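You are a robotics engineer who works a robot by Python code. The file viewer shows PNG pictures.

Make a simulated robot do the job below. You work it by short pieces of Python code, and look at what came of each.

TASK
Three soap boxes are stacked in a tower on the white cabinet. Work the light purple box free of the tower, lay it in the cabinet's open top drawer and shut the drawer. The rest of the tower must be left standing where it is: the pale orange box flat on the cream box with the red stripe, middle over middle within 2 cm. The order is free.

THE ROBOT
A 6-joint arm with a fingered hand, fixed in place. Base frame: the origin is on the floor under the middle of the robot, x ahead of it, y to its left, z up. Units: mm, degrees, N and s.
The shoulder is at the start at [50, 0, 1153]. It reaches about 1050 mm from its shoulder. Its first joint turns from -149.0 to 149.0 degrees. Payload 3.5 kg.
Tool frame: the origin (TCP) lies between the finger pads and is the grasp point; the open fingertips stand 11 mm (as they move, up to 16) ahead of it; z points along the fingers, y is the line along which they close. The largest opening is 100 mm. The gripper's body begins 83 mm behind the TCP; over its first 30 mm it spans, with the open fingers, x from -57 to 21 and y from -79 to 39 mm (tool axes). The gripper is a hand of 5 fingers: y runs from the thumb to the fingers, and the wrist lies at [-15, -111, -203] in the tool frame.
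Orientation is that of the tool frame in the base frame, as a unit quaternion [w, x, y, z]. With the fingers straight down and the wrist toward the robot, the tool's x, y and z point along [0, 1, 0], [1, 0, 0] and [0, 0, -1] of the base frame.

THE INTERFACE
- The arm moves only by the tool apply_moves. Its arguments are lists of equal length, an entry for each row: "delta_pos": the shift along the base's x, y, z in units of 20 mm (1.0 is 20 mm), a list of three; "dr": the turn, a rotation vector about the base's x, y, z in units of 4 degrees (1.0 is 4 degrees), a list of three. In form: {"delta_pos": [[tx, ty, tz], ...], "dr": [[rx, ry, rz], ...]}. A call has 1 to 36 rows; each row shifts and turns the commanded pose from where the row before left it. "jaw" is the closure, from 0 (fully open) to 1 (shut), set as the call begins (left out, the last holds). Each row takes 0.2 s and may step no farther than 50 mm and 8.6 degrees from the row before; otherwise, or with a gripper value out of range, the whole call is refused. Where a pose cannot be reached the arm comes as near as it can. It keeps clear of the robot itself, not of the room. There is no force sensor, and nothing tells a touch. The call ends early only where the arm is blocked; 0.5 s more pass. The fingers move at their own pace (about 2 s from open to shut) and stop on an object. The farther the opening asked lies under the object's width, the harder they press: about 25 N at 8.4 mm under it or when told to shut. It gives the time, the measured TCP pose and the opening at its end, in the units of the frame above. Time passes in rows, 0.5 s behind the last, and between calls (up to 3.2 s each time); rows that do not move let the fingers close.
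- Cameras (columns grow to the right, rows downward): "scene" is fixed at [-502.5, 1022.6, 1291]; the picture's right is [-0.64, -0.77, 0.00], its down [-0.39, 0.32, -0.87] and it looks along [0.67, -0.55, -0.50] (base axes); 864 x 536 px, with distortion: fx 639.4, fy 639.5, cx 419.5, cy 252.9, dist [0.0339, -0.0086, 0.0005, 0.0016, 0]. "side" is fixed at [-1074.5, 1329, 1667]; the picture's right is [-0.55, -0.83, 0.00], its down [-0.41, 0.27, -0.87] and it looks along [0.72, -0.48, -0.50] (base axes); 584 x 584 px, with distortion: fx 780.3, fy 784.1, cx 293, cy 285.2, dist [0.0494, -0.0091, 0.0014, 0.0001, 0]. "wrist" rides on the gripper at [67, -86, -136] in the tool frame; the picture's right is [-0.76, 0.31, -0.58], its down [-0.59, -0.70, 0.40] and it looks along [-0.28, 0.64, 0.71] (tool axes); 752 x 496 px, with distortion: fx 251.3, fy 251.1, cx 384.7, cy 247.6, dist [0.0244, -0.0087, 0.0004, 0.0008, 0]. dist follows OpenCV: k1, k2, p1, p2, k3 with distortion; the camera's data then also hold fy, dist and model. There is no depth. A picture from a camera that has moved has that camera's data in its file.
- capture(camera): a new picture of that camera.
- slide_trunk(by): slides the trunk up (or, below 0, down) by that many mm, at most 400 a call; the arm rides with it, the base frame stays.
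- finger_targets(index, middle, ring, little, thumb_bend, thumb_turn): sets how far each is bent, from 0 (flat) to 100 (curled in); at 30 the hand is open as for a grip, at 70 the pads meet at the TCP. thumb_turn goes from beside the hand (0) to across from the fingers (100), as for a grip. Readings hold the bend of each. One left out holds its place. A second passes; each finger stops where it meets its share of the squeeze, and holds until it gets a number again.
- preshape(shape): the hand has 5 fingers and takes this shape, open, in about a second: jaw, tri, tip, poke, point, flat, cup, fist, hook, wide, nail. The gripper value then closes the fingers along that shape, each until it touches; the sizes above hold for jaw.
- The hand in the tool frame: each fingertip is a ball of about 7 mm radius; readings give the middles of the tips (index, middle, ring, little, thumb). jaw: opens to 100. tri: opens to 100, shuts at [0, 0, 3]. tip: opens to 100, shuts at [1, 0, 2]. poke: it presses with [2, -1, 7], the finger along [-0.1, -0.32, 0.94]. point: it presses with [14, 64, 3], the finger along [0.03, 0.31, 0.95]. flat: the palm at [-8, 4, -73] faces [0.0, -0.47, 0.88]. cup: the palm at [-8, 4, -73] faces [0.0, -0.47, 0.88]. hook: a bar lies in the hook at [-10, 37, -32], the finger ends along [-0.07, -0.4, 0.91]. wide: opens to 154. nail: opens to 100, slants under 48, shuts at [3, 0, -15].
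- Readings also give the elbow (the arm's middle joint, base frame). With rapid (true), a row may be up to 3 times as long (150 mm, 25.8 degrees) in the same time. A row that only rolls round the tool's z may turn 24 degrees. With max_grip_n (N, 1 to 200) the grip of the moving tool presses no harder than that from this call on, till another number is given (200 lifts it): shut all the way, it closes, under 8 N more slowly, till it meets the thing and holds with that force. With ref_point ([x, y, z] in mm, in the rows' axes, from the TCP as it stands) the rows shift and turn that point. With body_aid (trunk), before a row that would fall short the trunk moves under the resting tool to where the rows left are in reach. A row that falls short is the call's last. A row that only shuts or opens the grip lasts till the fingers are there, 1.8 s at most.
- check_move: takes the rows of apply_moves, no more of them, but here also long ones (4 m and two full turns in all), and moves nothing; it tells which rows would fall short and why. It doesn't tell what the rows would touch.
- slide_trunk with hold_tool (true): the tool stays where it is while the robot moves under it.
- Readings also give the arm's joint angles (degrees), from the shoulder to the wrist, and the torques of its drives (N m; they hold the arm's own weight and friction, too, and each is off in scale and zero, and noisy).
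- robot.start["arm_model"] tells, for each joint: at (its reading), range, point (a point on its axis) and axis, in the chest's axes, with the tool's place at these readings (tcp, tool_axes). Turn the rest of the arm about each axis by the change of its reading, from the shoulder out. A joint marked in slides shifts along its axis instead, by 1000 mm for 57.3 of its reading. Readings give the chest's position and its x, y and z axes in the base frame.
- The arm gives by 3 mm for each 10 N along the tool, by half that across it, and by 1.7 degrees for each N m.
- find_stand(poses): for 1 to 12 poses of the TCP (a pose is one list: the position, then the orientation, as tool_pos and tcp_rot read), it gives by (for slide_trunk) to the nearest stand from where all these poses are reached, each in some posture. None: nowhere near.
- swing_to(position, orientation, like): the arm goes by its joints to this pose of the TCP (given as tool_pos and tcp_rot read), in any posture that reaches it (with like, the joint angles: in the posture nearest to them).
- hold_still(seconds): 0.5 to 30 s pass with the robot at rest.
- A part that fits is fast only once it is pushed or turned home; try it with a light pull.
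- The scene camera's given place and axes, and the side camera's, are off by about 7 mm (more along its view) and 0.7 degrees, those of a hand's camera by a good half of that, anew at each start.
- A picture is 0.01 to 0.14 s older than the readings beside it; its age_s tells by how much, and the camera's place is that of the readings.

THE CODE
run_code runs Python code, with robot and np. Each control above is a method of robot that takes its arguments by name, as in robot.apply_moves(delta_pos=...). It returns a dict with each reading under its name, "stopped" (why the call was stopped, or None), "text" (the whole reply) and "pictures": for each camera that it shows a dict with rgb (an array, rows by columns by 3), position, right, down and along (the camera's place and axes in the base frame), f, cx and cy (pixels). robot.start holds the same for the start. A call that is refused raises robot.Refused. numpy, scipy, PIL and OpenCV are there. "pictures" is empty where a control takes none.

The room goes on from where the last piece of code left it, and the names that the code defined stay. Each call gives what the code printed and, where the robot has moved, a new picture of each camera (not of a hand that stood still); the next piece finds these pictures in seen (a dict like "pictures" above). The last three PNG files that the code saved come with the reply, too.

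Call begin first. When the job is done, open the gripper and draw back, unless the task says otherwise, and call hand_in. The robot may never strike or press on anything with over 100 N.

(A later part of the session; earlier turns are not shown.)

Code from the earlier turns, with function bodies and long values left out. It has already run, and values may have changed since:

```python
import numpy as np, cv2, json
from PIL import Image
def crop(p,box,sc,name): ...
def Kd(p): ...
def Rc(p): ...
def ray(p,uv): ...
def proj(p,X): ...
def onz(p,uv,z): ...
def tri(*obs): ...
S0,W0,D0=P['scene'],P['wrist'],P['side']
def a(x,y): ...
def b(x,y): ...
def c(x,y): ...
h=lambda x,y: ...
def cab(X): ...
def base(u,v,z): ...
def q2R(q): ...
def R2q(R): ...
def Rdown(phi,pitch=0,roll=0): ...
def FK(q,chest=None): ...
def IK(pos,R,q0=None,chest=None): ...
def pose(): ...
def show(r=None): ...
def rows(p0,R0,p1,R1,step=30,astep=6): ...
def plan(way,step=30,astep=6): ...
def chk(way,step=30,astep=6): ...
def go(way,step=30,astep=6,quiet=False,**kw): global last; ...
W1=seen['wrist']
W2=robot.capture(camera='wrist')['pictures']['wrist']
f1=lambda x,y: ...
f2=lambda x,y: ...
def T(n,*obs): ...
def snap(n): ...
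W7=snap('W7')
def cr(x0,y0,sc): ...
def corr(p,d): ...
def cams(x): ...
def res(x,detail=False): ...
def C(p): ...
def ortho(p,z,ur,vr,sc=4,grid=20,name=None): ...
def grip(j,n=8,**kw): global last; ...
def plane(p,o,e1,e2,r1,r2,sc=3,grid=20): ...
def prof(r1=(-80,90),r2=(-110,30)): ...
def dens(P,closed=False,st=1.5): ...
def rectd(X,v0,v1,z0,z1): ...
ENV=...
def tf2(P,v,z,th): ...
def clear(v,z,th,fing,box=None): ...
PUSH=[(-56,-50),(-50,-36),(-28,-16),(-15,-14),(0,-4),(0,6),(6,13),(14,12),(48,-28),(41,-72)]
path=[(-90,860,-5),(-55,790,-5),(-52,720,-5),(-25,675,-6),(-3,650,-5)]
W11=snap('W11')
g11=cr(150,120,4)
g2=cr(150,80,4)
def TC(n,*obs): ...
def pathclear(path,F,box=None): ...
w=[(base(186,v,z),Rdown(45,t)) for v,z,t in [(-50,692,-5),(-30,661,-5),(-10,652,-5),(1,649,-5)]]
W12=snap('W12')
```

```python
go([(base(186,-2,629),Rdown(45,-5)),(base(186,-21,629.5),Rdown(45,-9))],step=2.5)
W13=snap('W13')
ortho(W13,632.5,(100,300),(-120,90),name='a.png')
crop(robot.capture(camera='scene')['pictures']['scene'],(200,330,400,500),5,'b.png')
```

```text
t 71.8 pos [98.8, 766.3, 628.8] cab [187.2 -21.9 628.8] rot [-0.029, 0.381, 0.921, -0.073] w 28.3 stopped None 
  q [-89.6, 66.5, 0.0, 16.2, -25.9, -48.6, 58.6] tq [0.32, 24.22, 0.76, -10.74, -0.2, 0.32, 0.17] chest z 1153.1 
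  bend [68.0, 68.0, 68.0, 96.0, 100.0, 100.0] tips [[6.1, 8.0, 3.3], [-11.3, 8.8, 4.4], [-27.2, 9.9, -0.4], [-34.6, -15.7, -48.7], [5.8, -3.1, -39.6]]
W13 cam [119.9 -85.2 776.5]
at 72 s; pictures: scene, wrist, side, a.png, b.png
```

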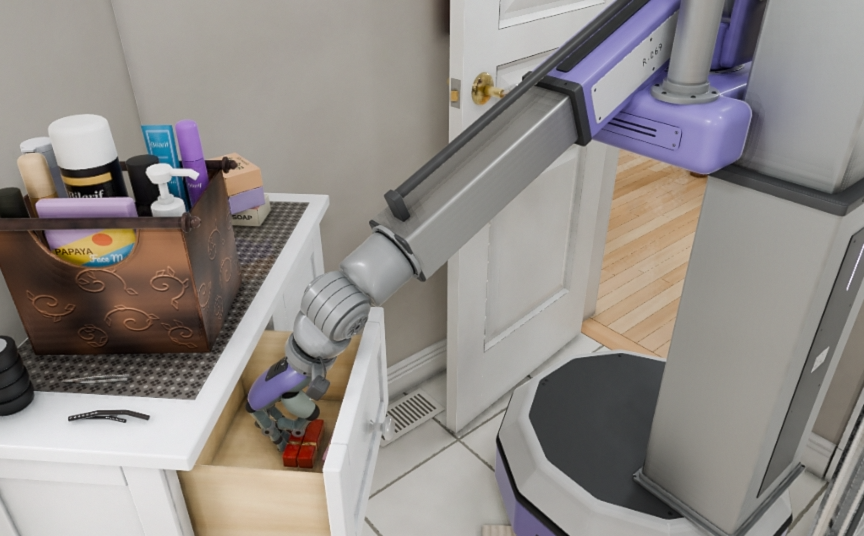

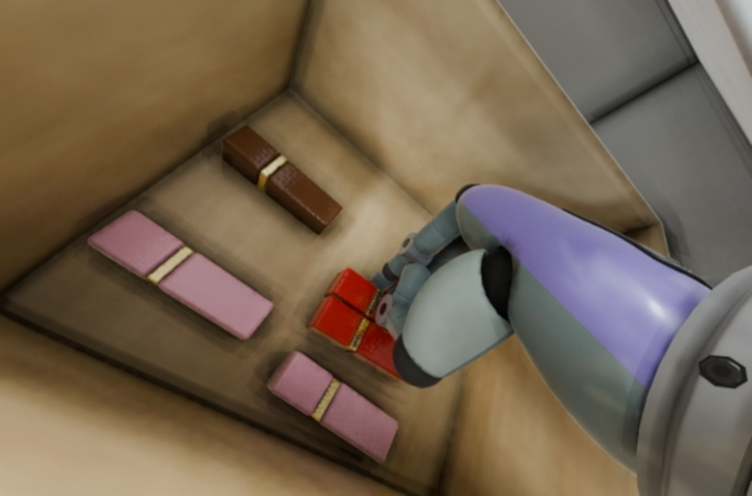

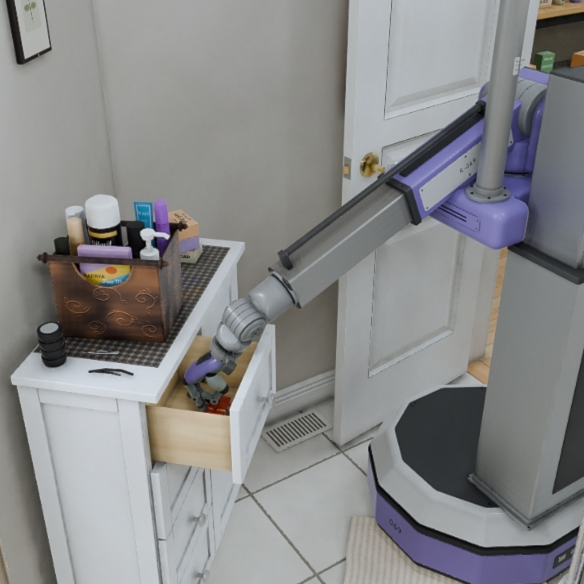

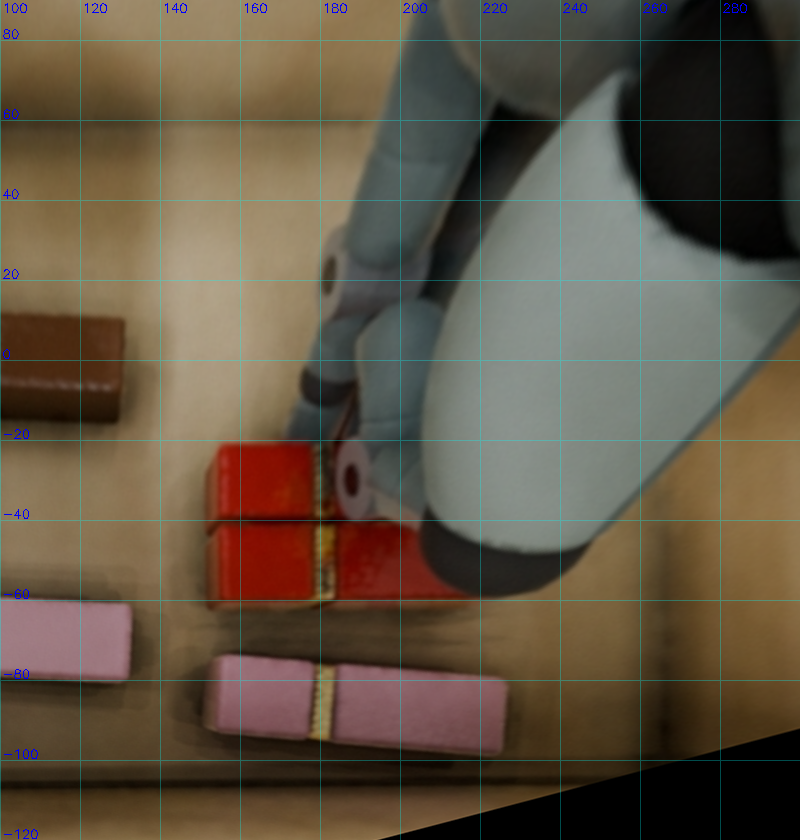

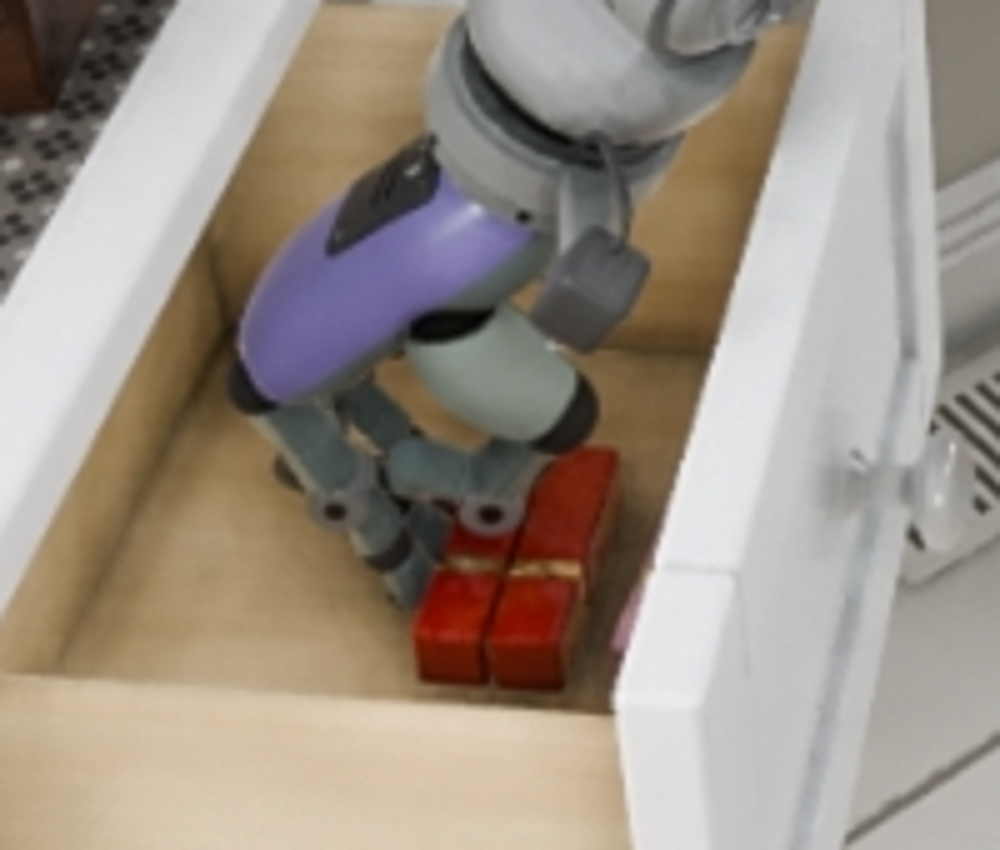

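```python
go([(base(186,-35.5,629.5),Rdown(45,-13))],step=2)
go([(base(186,-28,631),Rdown(45,-10)),(base(186,-28,660),Rdown(45,-7))],step=5)
W14=snap('W14')
ortho(W14,632.5,(100,300),(-120,90),name='a.png')
crop(robot.capture(camera='scene')['pictures']['scene'],(200,330,400,500),5,'b.png')
```

```text
t 74.1 pos [89.5, 757.8, 630.7] cab [186.7 -34.5 630.7] rot [-0.047, 0.378, 0.919, -0.104] w 28.7 stopped None 
  q [-89.4, 66.9, 0.0, 16.1, -21.0, -50.9, 55.4] tq [0.49, 24.7, 0.73, -10.22, -0.16, 0.3, 0.05] chest z 1153.1 
  bend [68.0, 68.0, 68.0, 96.0, 100.0, 100.0] tips [[6.1, 8.0, 3.3], [-11.3, 8.8, 4.4], [-27.2, 9.9, -0.4], [-34.6, -15.7, -48.7], [5.8, -3.1, -39.6]]
t 76.1 pos [92.8, 763.4, 660.3] cab [185.  -28.2 660.3] rot [-0.022, 0.384, 0.921, -0.055] w 28.7 stopped None 
  q [-90.6, 68.2, 0.0, 15.1, -28.3, -49.8, 60.8] tq [0.38, 23.27, 0.56, -9.25, -0.34, 0.4, 0.16] chest z 1153.1 
  bend [68.0, 68.0, 68.0, 96.0, 100.0, 100.0] tips [[6.1, 8.0, 3.3], [-11.3, 8.8, 4.4], [-27.2, 9.9, -0.4], [-34.6, -15.7, -48.7], [5.8, -3.1, -39.6]]
W14 cam [117.5 -98.  803.6]
at 77 s; pictures: scene, wrist, side, a.png, b.png
```

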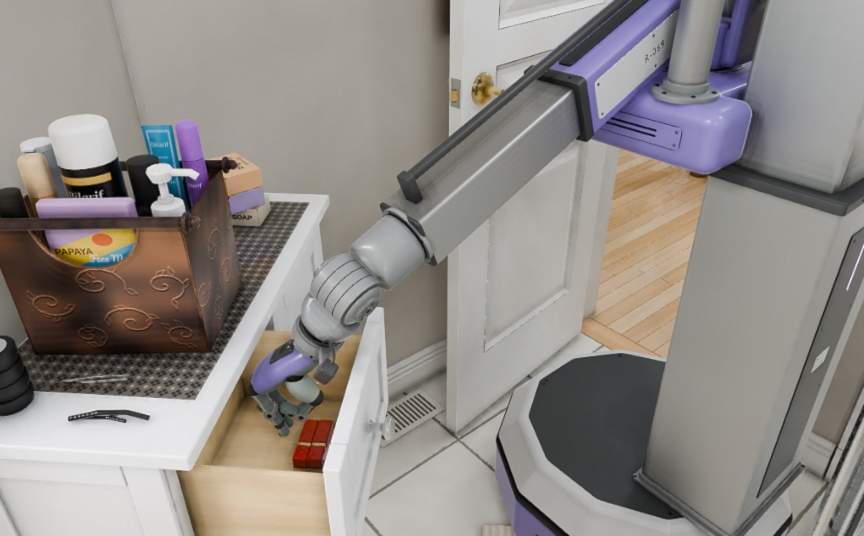

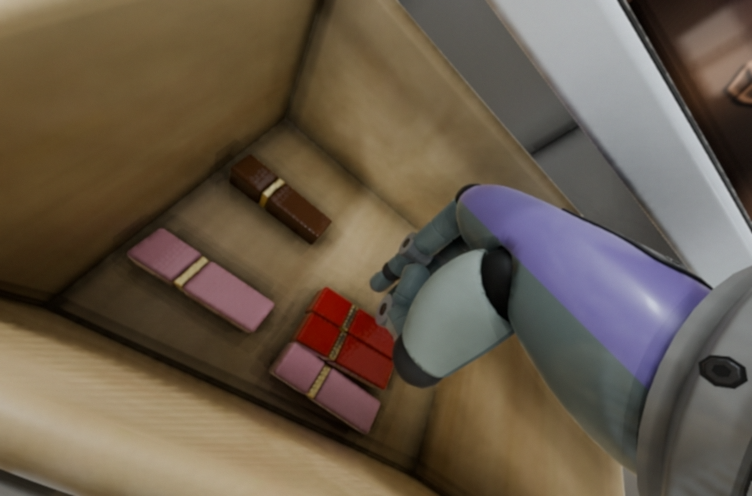

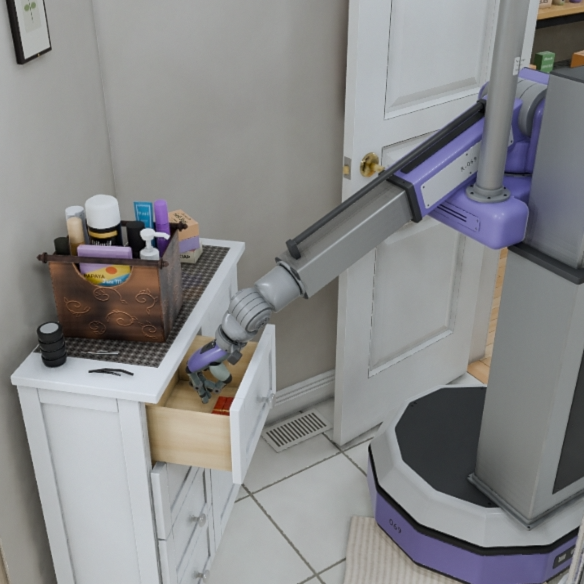

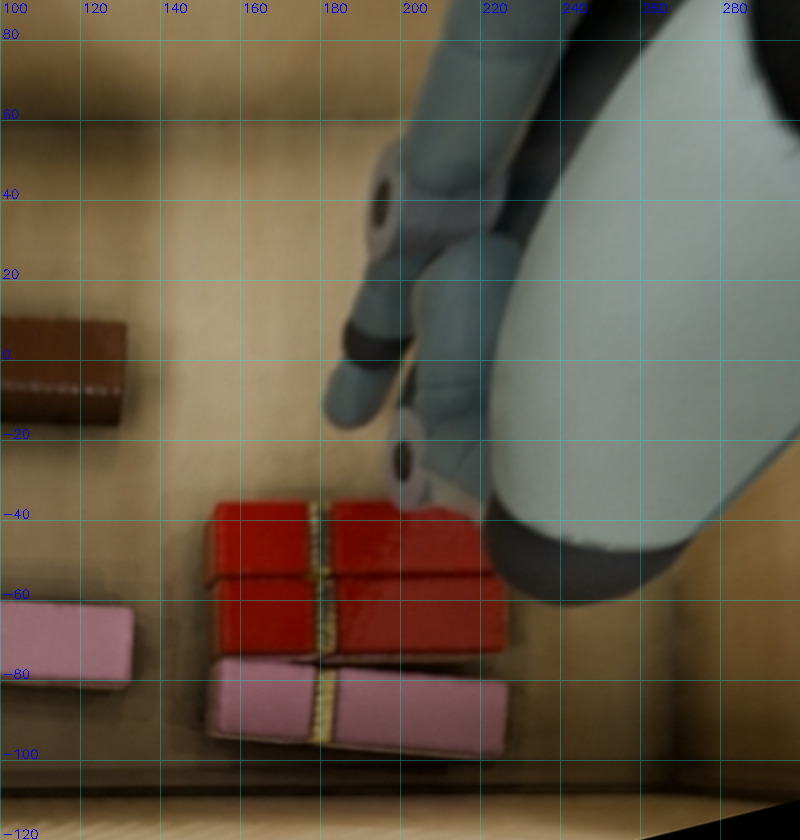

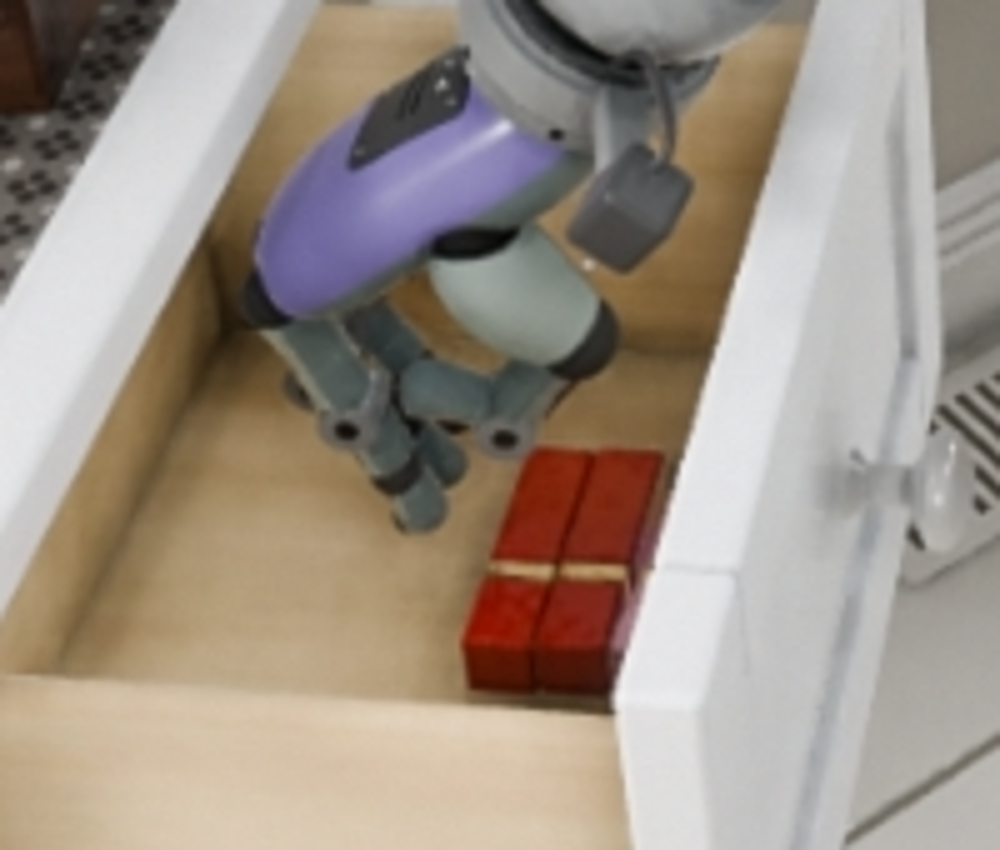

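```python
ENV['lips']=(-100,-35.5,600,633)
go([(base(186,v,z),Rdown(45,t)) for v,z,t in [(-50,690,-5),(-54,720,-5),(-58,790,-5),(-90,860,-5)]],step=12,quiet=True)
go([(base(215,-110,1000),Rdown(50,-8))])
last=robot.preshape(shape='tri'); show()
TC0=np.array([441.3,650.5])
w=[((150,610,1010),Rdown(55,-10)),((260,590,1010),Rdown(60,-12)),((400,600,1000),Rdown(75,-5)),((441.3,650.5,960),Rdown(90))]
for p_,R_ in w: print(cab(p_),IK(np.array(p_),R_))
chk(w)
```

```text
t 82.5 pos [54.5, 686.1, 1000.6] cab [ 213.2 -109.8 1000.6] rot [-0.023, 0.343, 0.937, -0.066] w 28.7 stopped None 
  q [-93.4, 96.1, 0.0, 7.8, -20.3, -75.1, 45.3] tq [0.56, 21.3, 0.72, 2.2, -0.25, 0.29, 0.16] chest z 1153.1 
  bend [68.0, 68.0, 68.0, 96.0, 100.0, 100.0] tips [[6.1, 8.0, 3.3], [-11.3, 8.8, 4.4], [-27.2, 9.9, -0.4], [-34.6, -15.7, -48.7], [5.8, -3.1, -39.6]]
t 83.4 pos [54.1, 685.9, 1000.6] cab [ 213.1 -110.2 1000.6] rot [-0.023, 0.343, 0.937, -0.066] w 96.8 stopped None 
  q [-93.4, 96.1, 0.0, 7.8, -20.3, -75.1, 45.3] tq [0.93, 21.06, 0.75, 2.22, -0.35, 0.44, 0.09] chest z 1153.1 
  bend [31.0, 31.0, 91.0, 96.0, 32.0, 99.0] tips [[8.9, 54.2, 0.2], [-8.6, 56.0, 4.2], [-24.1, -15.7, -37.0], [-33.3, -15.5, -48.7], [1.3, -54.4, 2.2]]
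[ 334.4  -95.2 1010. ] [-82.7  97.9   0.    4.1 -12.7 -74.   28.6]
[ 425.9  -30.9 1010. ] [-70.2  98.    0.    4.8  -4.5 -73.4  10.5]
[ 517.1   75.8 1000. ] [-56.2  95.5   0.    7.6  10.8 -65.3 -20.7]
[510.1 140.7 960. ] [-53.1  90.8   0.   11.2  24.2 -62.  -42.9]
17 rows: every row is in reach
fingertips at the last pose, as now bent (base frame): [[433.0, 704.0, 960.0], [451.0, 706.0, 956.0], [466.0, 634.0, 995.0], [475.0, 634.0, 1008.0], [441.0, 596.0, 956.0]]
at 83 s; pictures: scene, wrist, side
```

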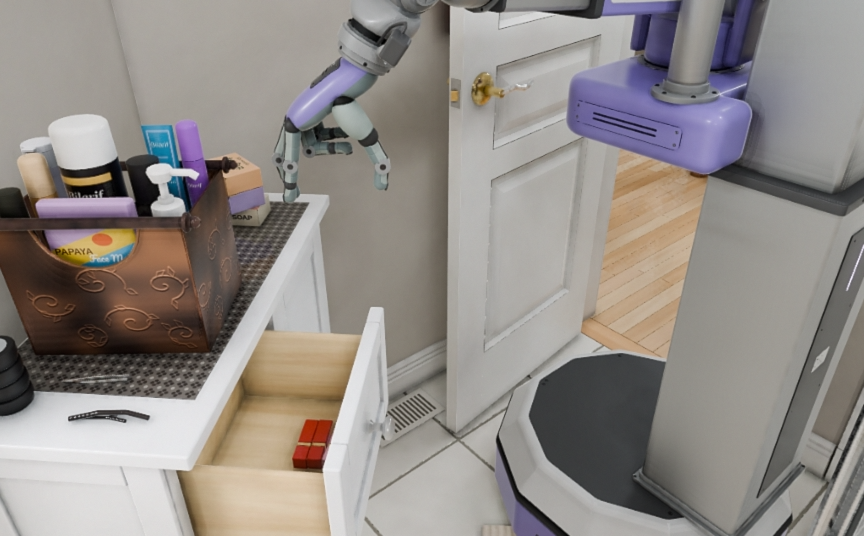

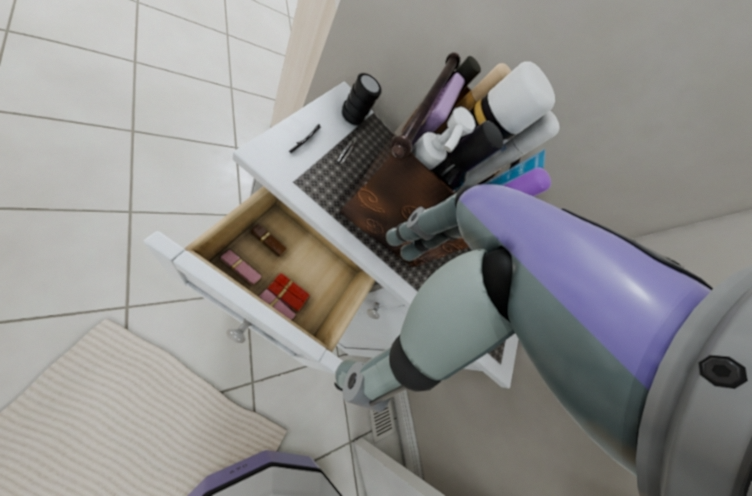

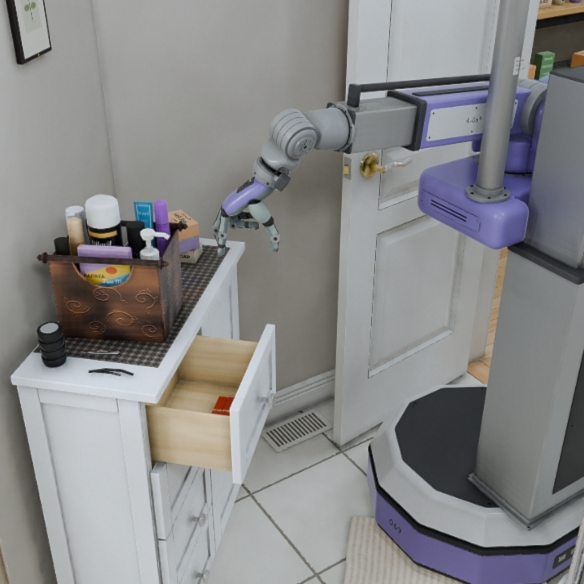

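```python
go(w,quiet=True)
grip(0.15)
go([((441.3,650.5,920),Rdown(90))],step=10)
def boxpts(cx,cy,z0,z1,ang,L=90,Wd=60):
    t=np.radians(ang); e1=np.array([np.cos(t),np.sin(t),0]);e2=np.array([-np.sin(t),np.cos(t),0])
    return np.array([np.array([cx,cy,z])+s1*L/2*e1+s2*Wd/2*e2 for z in (z0,z1) for s1,s2 in((-1,-1),(1,-1),(1,1),(-1,1))])
EDG=[(0,1),(1,2),(2,3),(3,0),(4,5),(5,6),(6,7),(7,4),(0,4),(1,5),(2,6),(3,7)]
def overlay(p,boxes,bx,sc,name=None):
    im=np.array(Image.fromarray(p['rgb']).crop(bx).resize(((bx[2]-bx[0])*sc,(bx[3]-bx[1])*sc),Image.BICUBIC)); pc=C(p)
    for B in boxes:
        for i,j in EDG:
            uv=(proj(pc,np.linspace(B[i],B[j],8))+.5-bx[:2])*sc
            cv2.polylines(im,[uv.round().astype(np.int32)],False,(0,255,0),1,cv2.LINE_AA)
    if name: Image.fromarray(im).save(name)
    return im
W15=snap('W15')
overlay(W15,[boxpts(441.3,650.5,863.5,895,0)],(220,170,470,430),4,'a.png');
```

```text
t 90.8 pos [441.4, 649.8, 959.9] cab [510.7 140.3 959.9] rot [-0.002, 0.002, 1.0, -0.001] w 85.0 stopped None 
  q [-52.8, 90.9, 0.0, 11.1, 24.4, -62.3, -43.0] tq [-0.31, 22.79, 0.58, 0.44, 0.35, 0.54, 0.12] chest z 1153.0 
  bend [36.0, 36.0, 93.0, 96.0, 36.0, 98.0] tips [[9.1, 49.1, 1.5], [-7.8, 48.1, 4.3], [-23.7, -16.2, -39.8], [-33.1, -15.7, -48.8], [-0.5, -51.2, 3.2]]
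t 92.0 pos [442.7, 650.8, 919.0] cab [510.9 141.9 919. ] rot [0.001, -0.004, 1.0, 0.002] w 85.0 stopped None 
  q [-52.8, 87.5, 0.0, 11.1, 25.6, -59.0, -45.5] tq [-0.22, 22.71, 0.79, -1.48, 0.33, 0.5, 0.12] chest z 1153.0 
  bend [36.0, 36.0, 93.0, 96.0, 36.0, 98.0] tips [[9.1, 49.1, 1.5], [-7.8, 48.1, 4.3], [-23.7, -16.2, -39.8], [-33.1, -15.7, -48.8], [-0.5, -51.2, 3.2]]
W15 cam [ 524.9   33.7 1053.6]
at 93 s; pictures: scene, wrist, side, a.png
```

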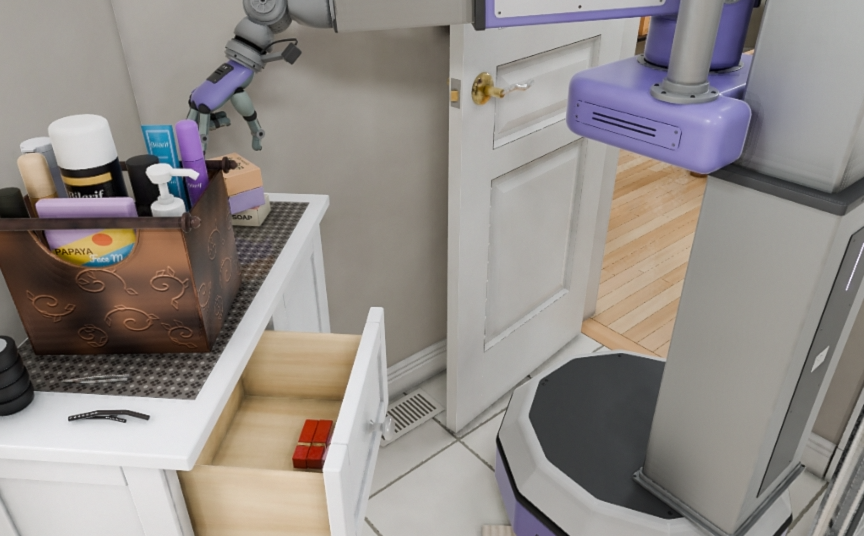

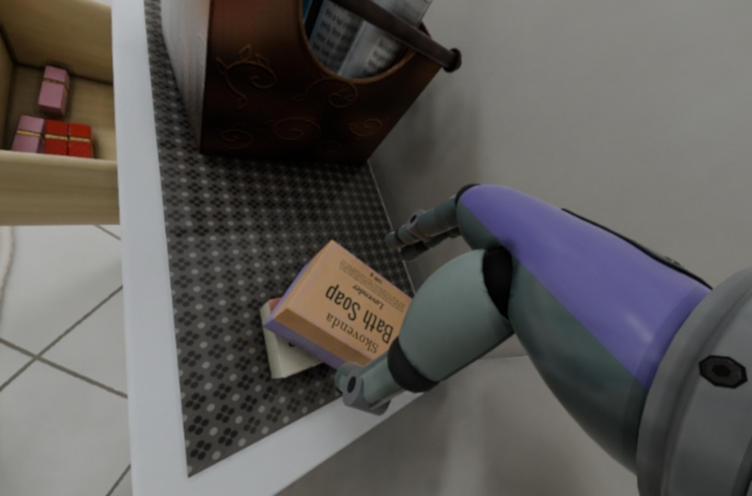

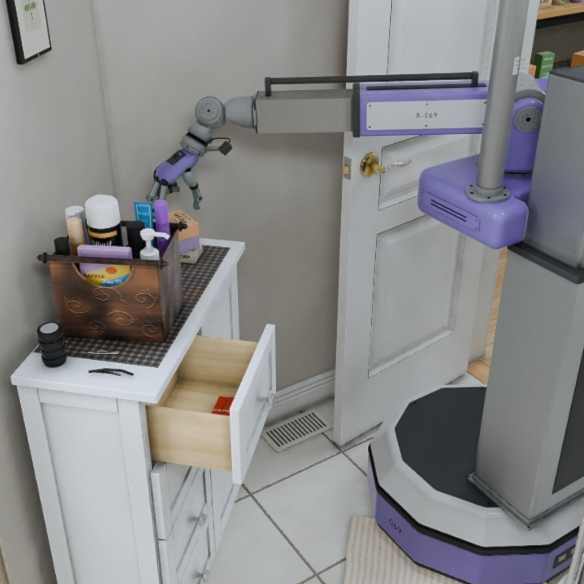

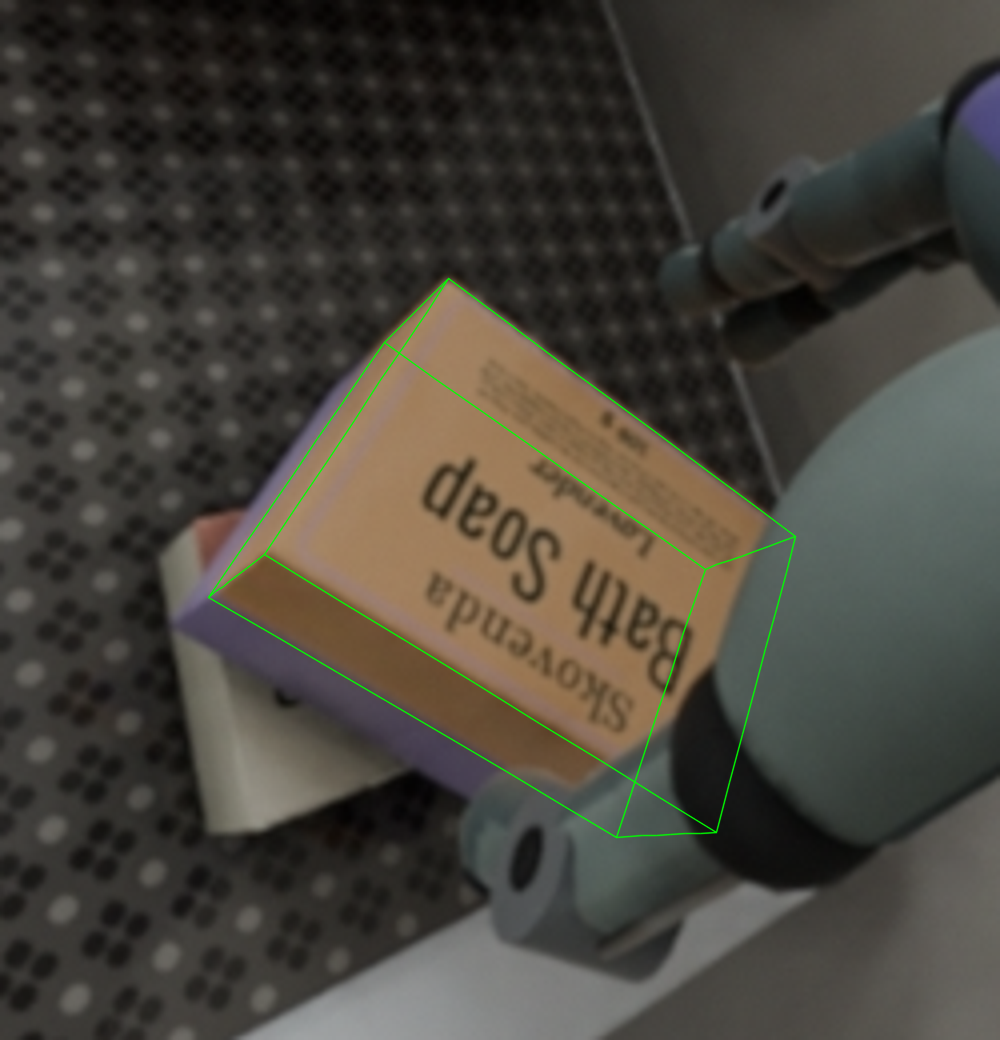

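```python
go([((441.3,650.5,886),Rdown(90))],step=6)
grip(1.0,n=12,max_grip_n=10)
W16=snap('W16')
overlay(W16,[boxpts(441.3,650.5,863.5,895,0)],(220,170,470,430),4,'a.png');
crop(robot.capture(camera='scene')['pictures']['scene'],(190,110,340,250),7,'b.png')
```

```text
t 94.1 pos [440.1, 651.4, 886.6] cab [508.6 140.5 886.6] rot [-0.001, 0.0, 1.0, 0.002] w 85.0 stopped None 
  q [-52.9, 84.7, 0.0, 11.2, 26.0, -56.3, -46.1] tq [0.27, 22.99, 1.17, -2.51, 0.37, 0.55, 0.11] chest z 1153.0 
  bend [36.0, 36.0, 93.0, 96.0, 36.0, 98.0] tips [[9.1, 49.1, 1.5], [-7.8, 48.1, 4.3], [-23.7, -16.2, -39.8], [-33.1, -15.7, -48.8], [-0.5, -51.2, 3.2]]
t 98.1 pos [440.4, 650.9, 886.9] cab [509.2 140.3 886.9] rot [-0.001, 0.001, 1.0, 0.0] w 54.5 stopped None 
  q [-52.9, 84.8, 0.0, 11.2, 25.8, -56.5, -46.0] tq [1.49, 22.66, 0.47, -2.59, 0.33, 0.5, 0.07] chest z 1153.0 
  bend [49.0, 49.0, 100.0, 100.0, 48.0, 100.0] tips [[8.6, 34.5, 3.3], [-9.2, 33.3, 3.4], [-22.4, -20.2, -53.9], [-32.4, -17.4, -62.7], [-0.1, -36.9, 3.2]]
W16 cam [ 522.9   33.3 1022.3]
at 99 s; pictures: scene, wrist, side, a.png, b.png
```

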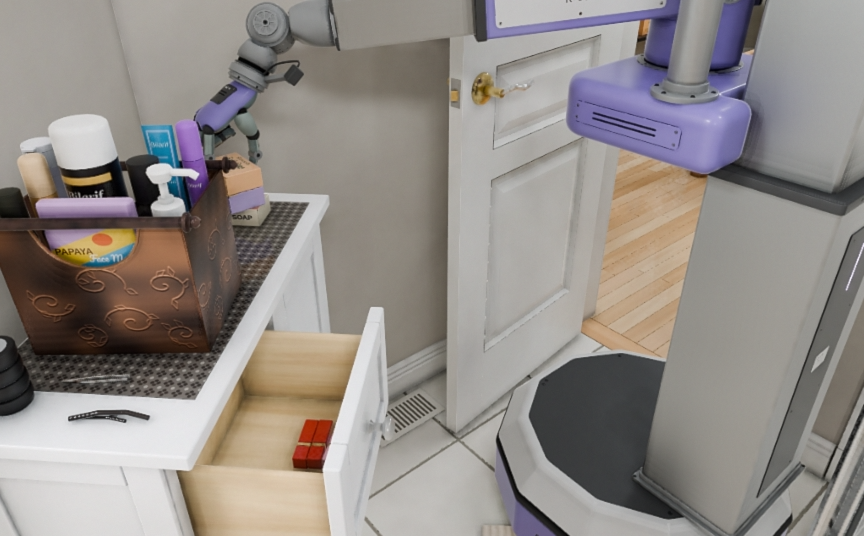

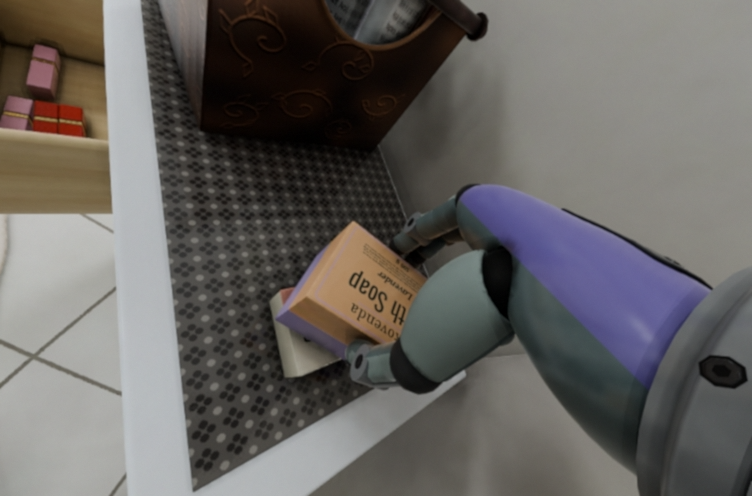

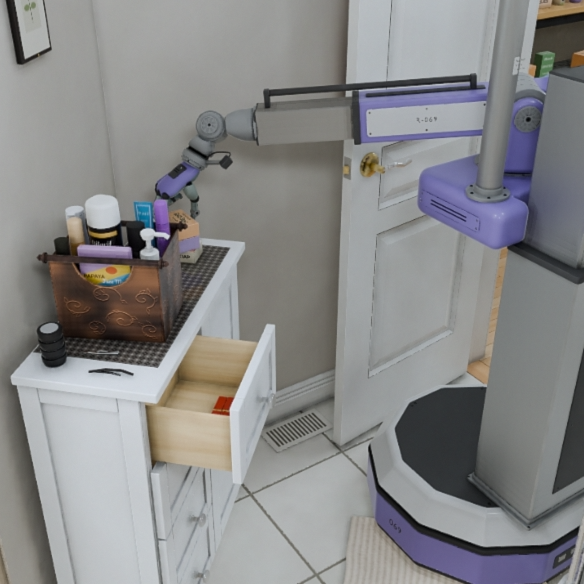

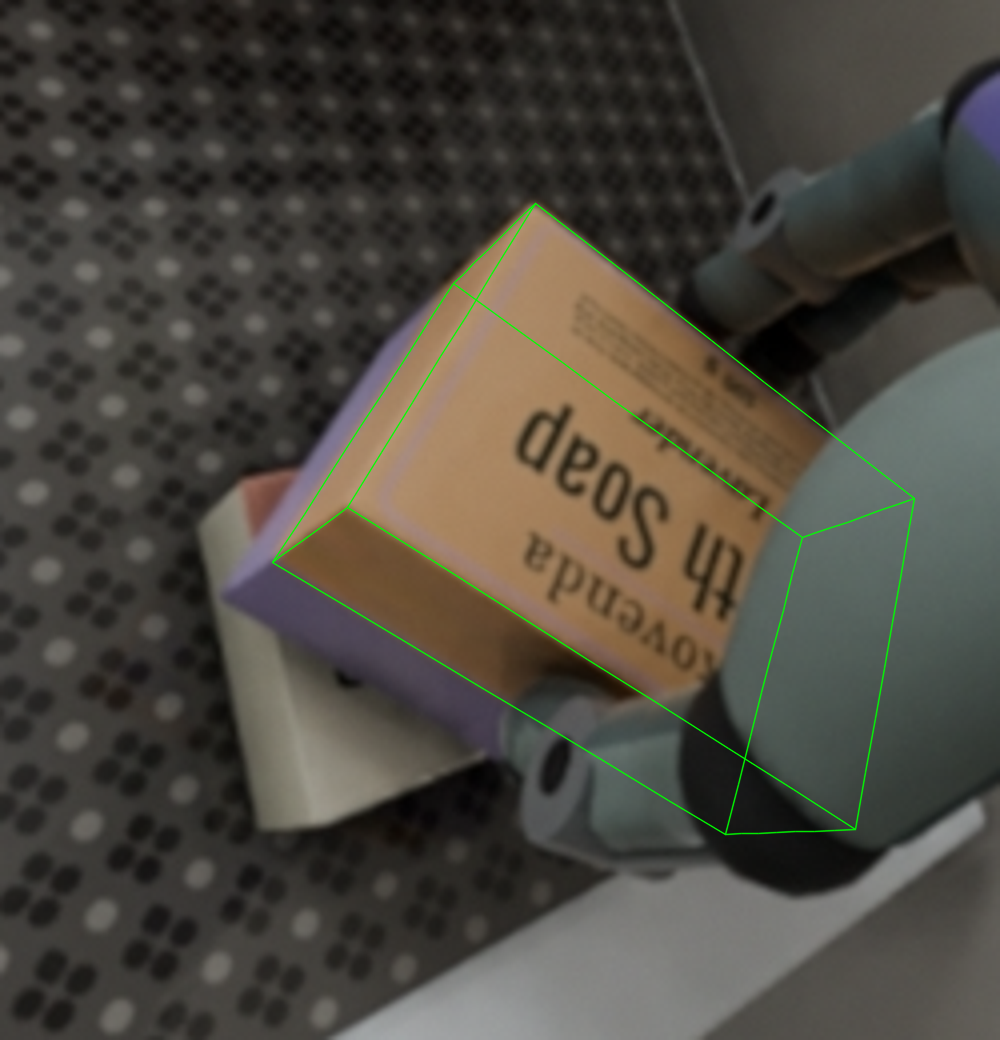

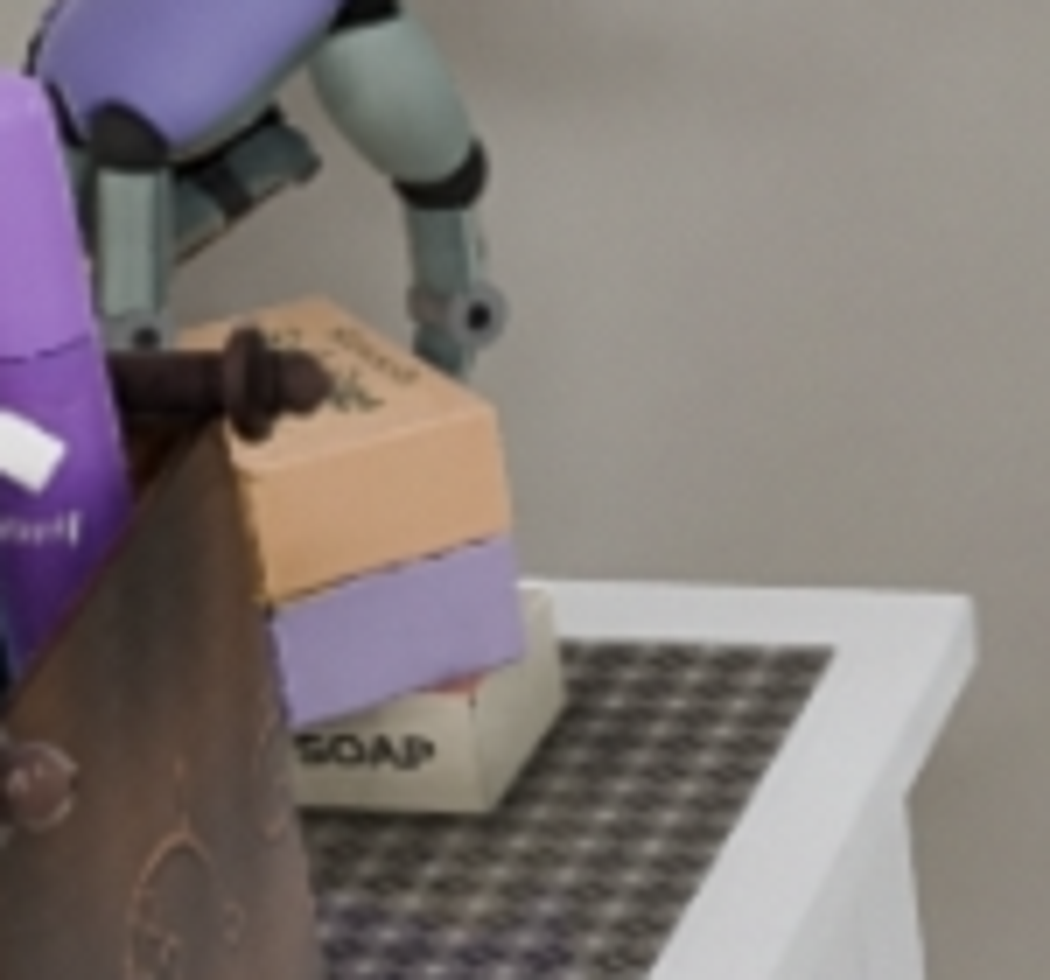

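```python
go([((440.6,650.8,917),Rdown(90))],step=5)
W17=snap('W17')
p_,R_=pose()
overlay(W17,[boxpts(441.3,650,863.5+p_[2]-886.9,895+p_[2]-886.9,0)],(220,170,470,430),4,'a.png');
ortho(W15,800,(280,620),(0,320),3,name='b.png');
print('back finial',cab(tri((C(W15),(452,60)),(C(W7),(404,14)),(C(W16),(477,25)))[0]))
print(IK(np.array([405,765,824.]),Rdown(90)))
```

```text
t 100.4 pos [440.8, 650.0, 915.6] cab [510.1 140.  915.6] rot [0.0, 0.001, 1.0, 0.0] w 54.5 stopped None 
  q [-52.9, 87.3, 0.0, 11.1, 25.2, -58.7, -44.8] tq [1.19, 24.88, 0.52, -1.42, 0.54, 0.5, 0.15] chest z 1153.0 
  bend [49.0, 49.0, 100.0, 100.0, 48.0, 100.0] tips [[8.2, 32.9, 3.9], [-9.2, 33.3, 3.4], [-22.4, -20.2, -53.9], [-32.4, -17.4, -62.7], [-0.1, -36.9, 3.2]]
W17 cam [ 523.9   31.6 1053.1]
back finial [288.9 283.3 976. ]
[-60.6  80.5   0.   16.1  22.8 -49.5 -39.6]
at 101 s; pictures: scene, wrist, side, a.png, b.png
```

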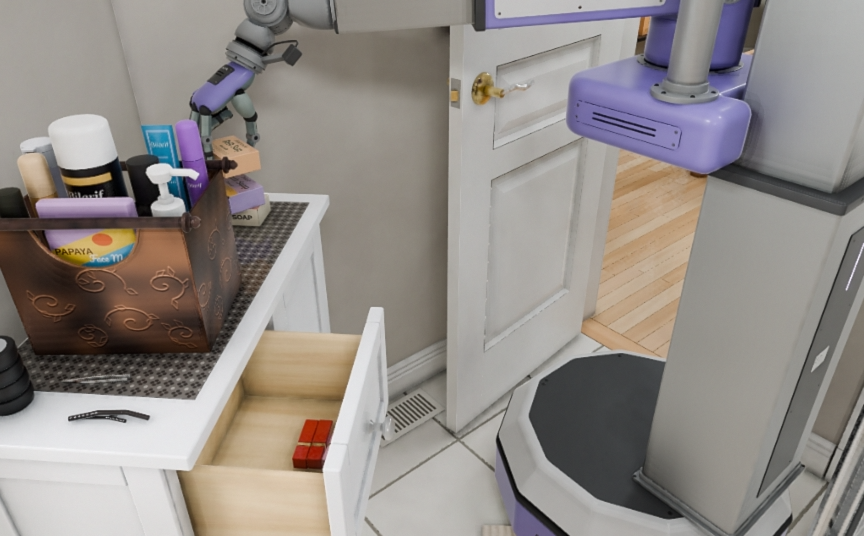

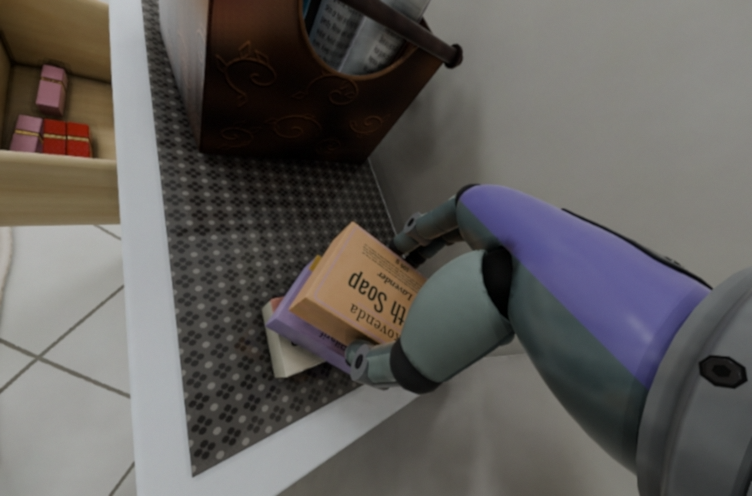

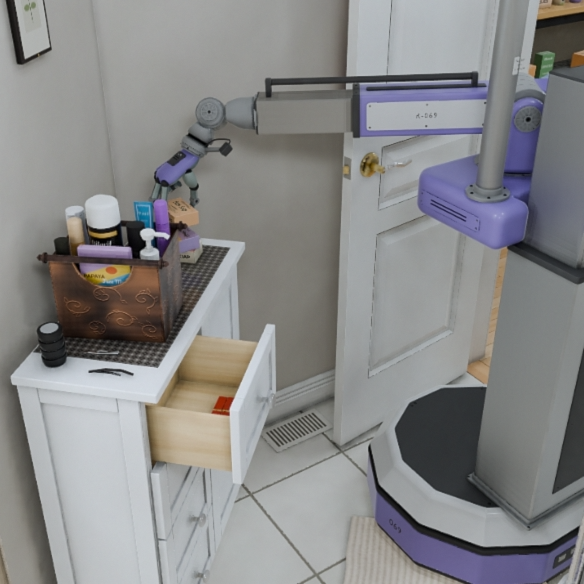

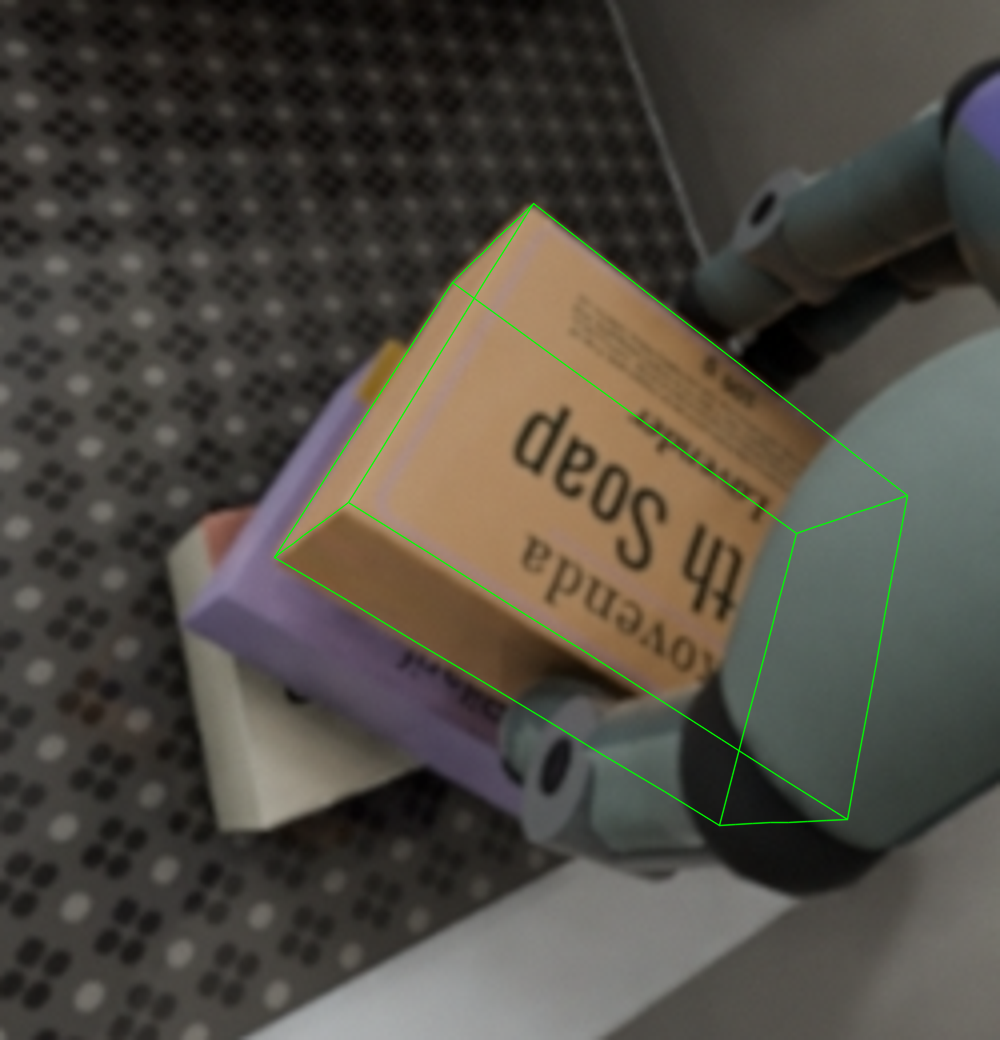

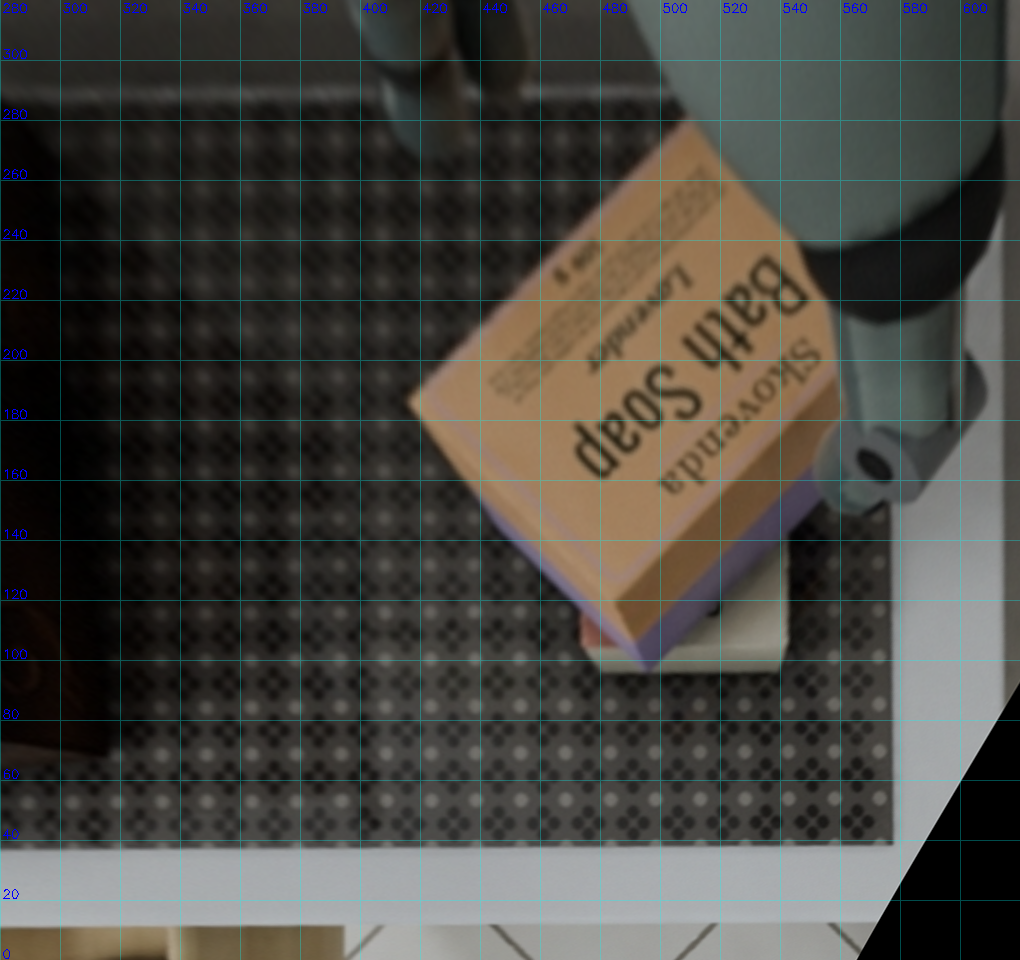

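```python
w=[((400,765,917),Rdown(90)),((400,765,840),Rdown(90))]
chk(w,step=12); go(w,step=12)
go([((400,765,824),Rdown(90))],step=3)
W18=snap('W18')
p_,R_=pose()
overlay(W18,[boxpts(p_[0]+.5,p_[1],p_[2]-23.4,p_[2]+8.1,0),boxpts(441.3,650.5,832,863.5,0)],(200,170,470,496),3,'a.png');
```

```text
18 rows: every row is in reach
fingertips at the last pose, as now bent (base frame): [[391.0, 800.0, 837.0], [409.0, 799.0, 837.0], [423.0, 746.0, 895.0], [432.0, 749.0, 904.0], [400.0, 729.0, 838.0]]
t 104.9 pos [400.5, 765.6, 839.6] cab [399.5 192.4 839.6] rot [-0.001, 0.0, 1.0, 0.0] w 54.5 stopped None 
  q [-60.7, 81.7, 0.0, 15.8, 22.5, -50.5, -38.8] tq [0.56, 27.25, 0.93, -4.53, 0.37, 0.66, 0.08] chest z 1153.0 
  bend [48.0, 49.0, 100.0, 100.0, 48.0, 100.0] tips [[8.3, 34.0, 4.8], [-9.2, 33.3, 3.4], [-22.8, -19.0, -54.6], [-32.4, -17.4, -62.7], [-0.1, -36.9, 3.2]]
t 106.5 pos [398.9, 765.1, 824.6] cab [398.7 190.9 824.6] rot [0.0, 0.0, 1.0, 0.0] w 54.8 stopped None 
  q [-60.8, 80.6, 0.0, 15.9, 22.8, -49.4, -39.3] tq [0.4, 26.86, 0.3, -4.29, 0.29, 0.68, 0.12] chest z 1153.0 
  bend [48.0, 49.0, 100.0, 100.0, 48.0, 100.0] tips [[8.3, 34.0, 4.8], [-9.2, 33.3, 3.4], [-22.8, -19.0, -54.6], [-32.4, -17.4, -62.7], [-0.1, -36.9, 3.2]]
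W18 cam [411.5  83.7 958.5]
at 107 s; pictures: scene, wrist, side, a.png
```

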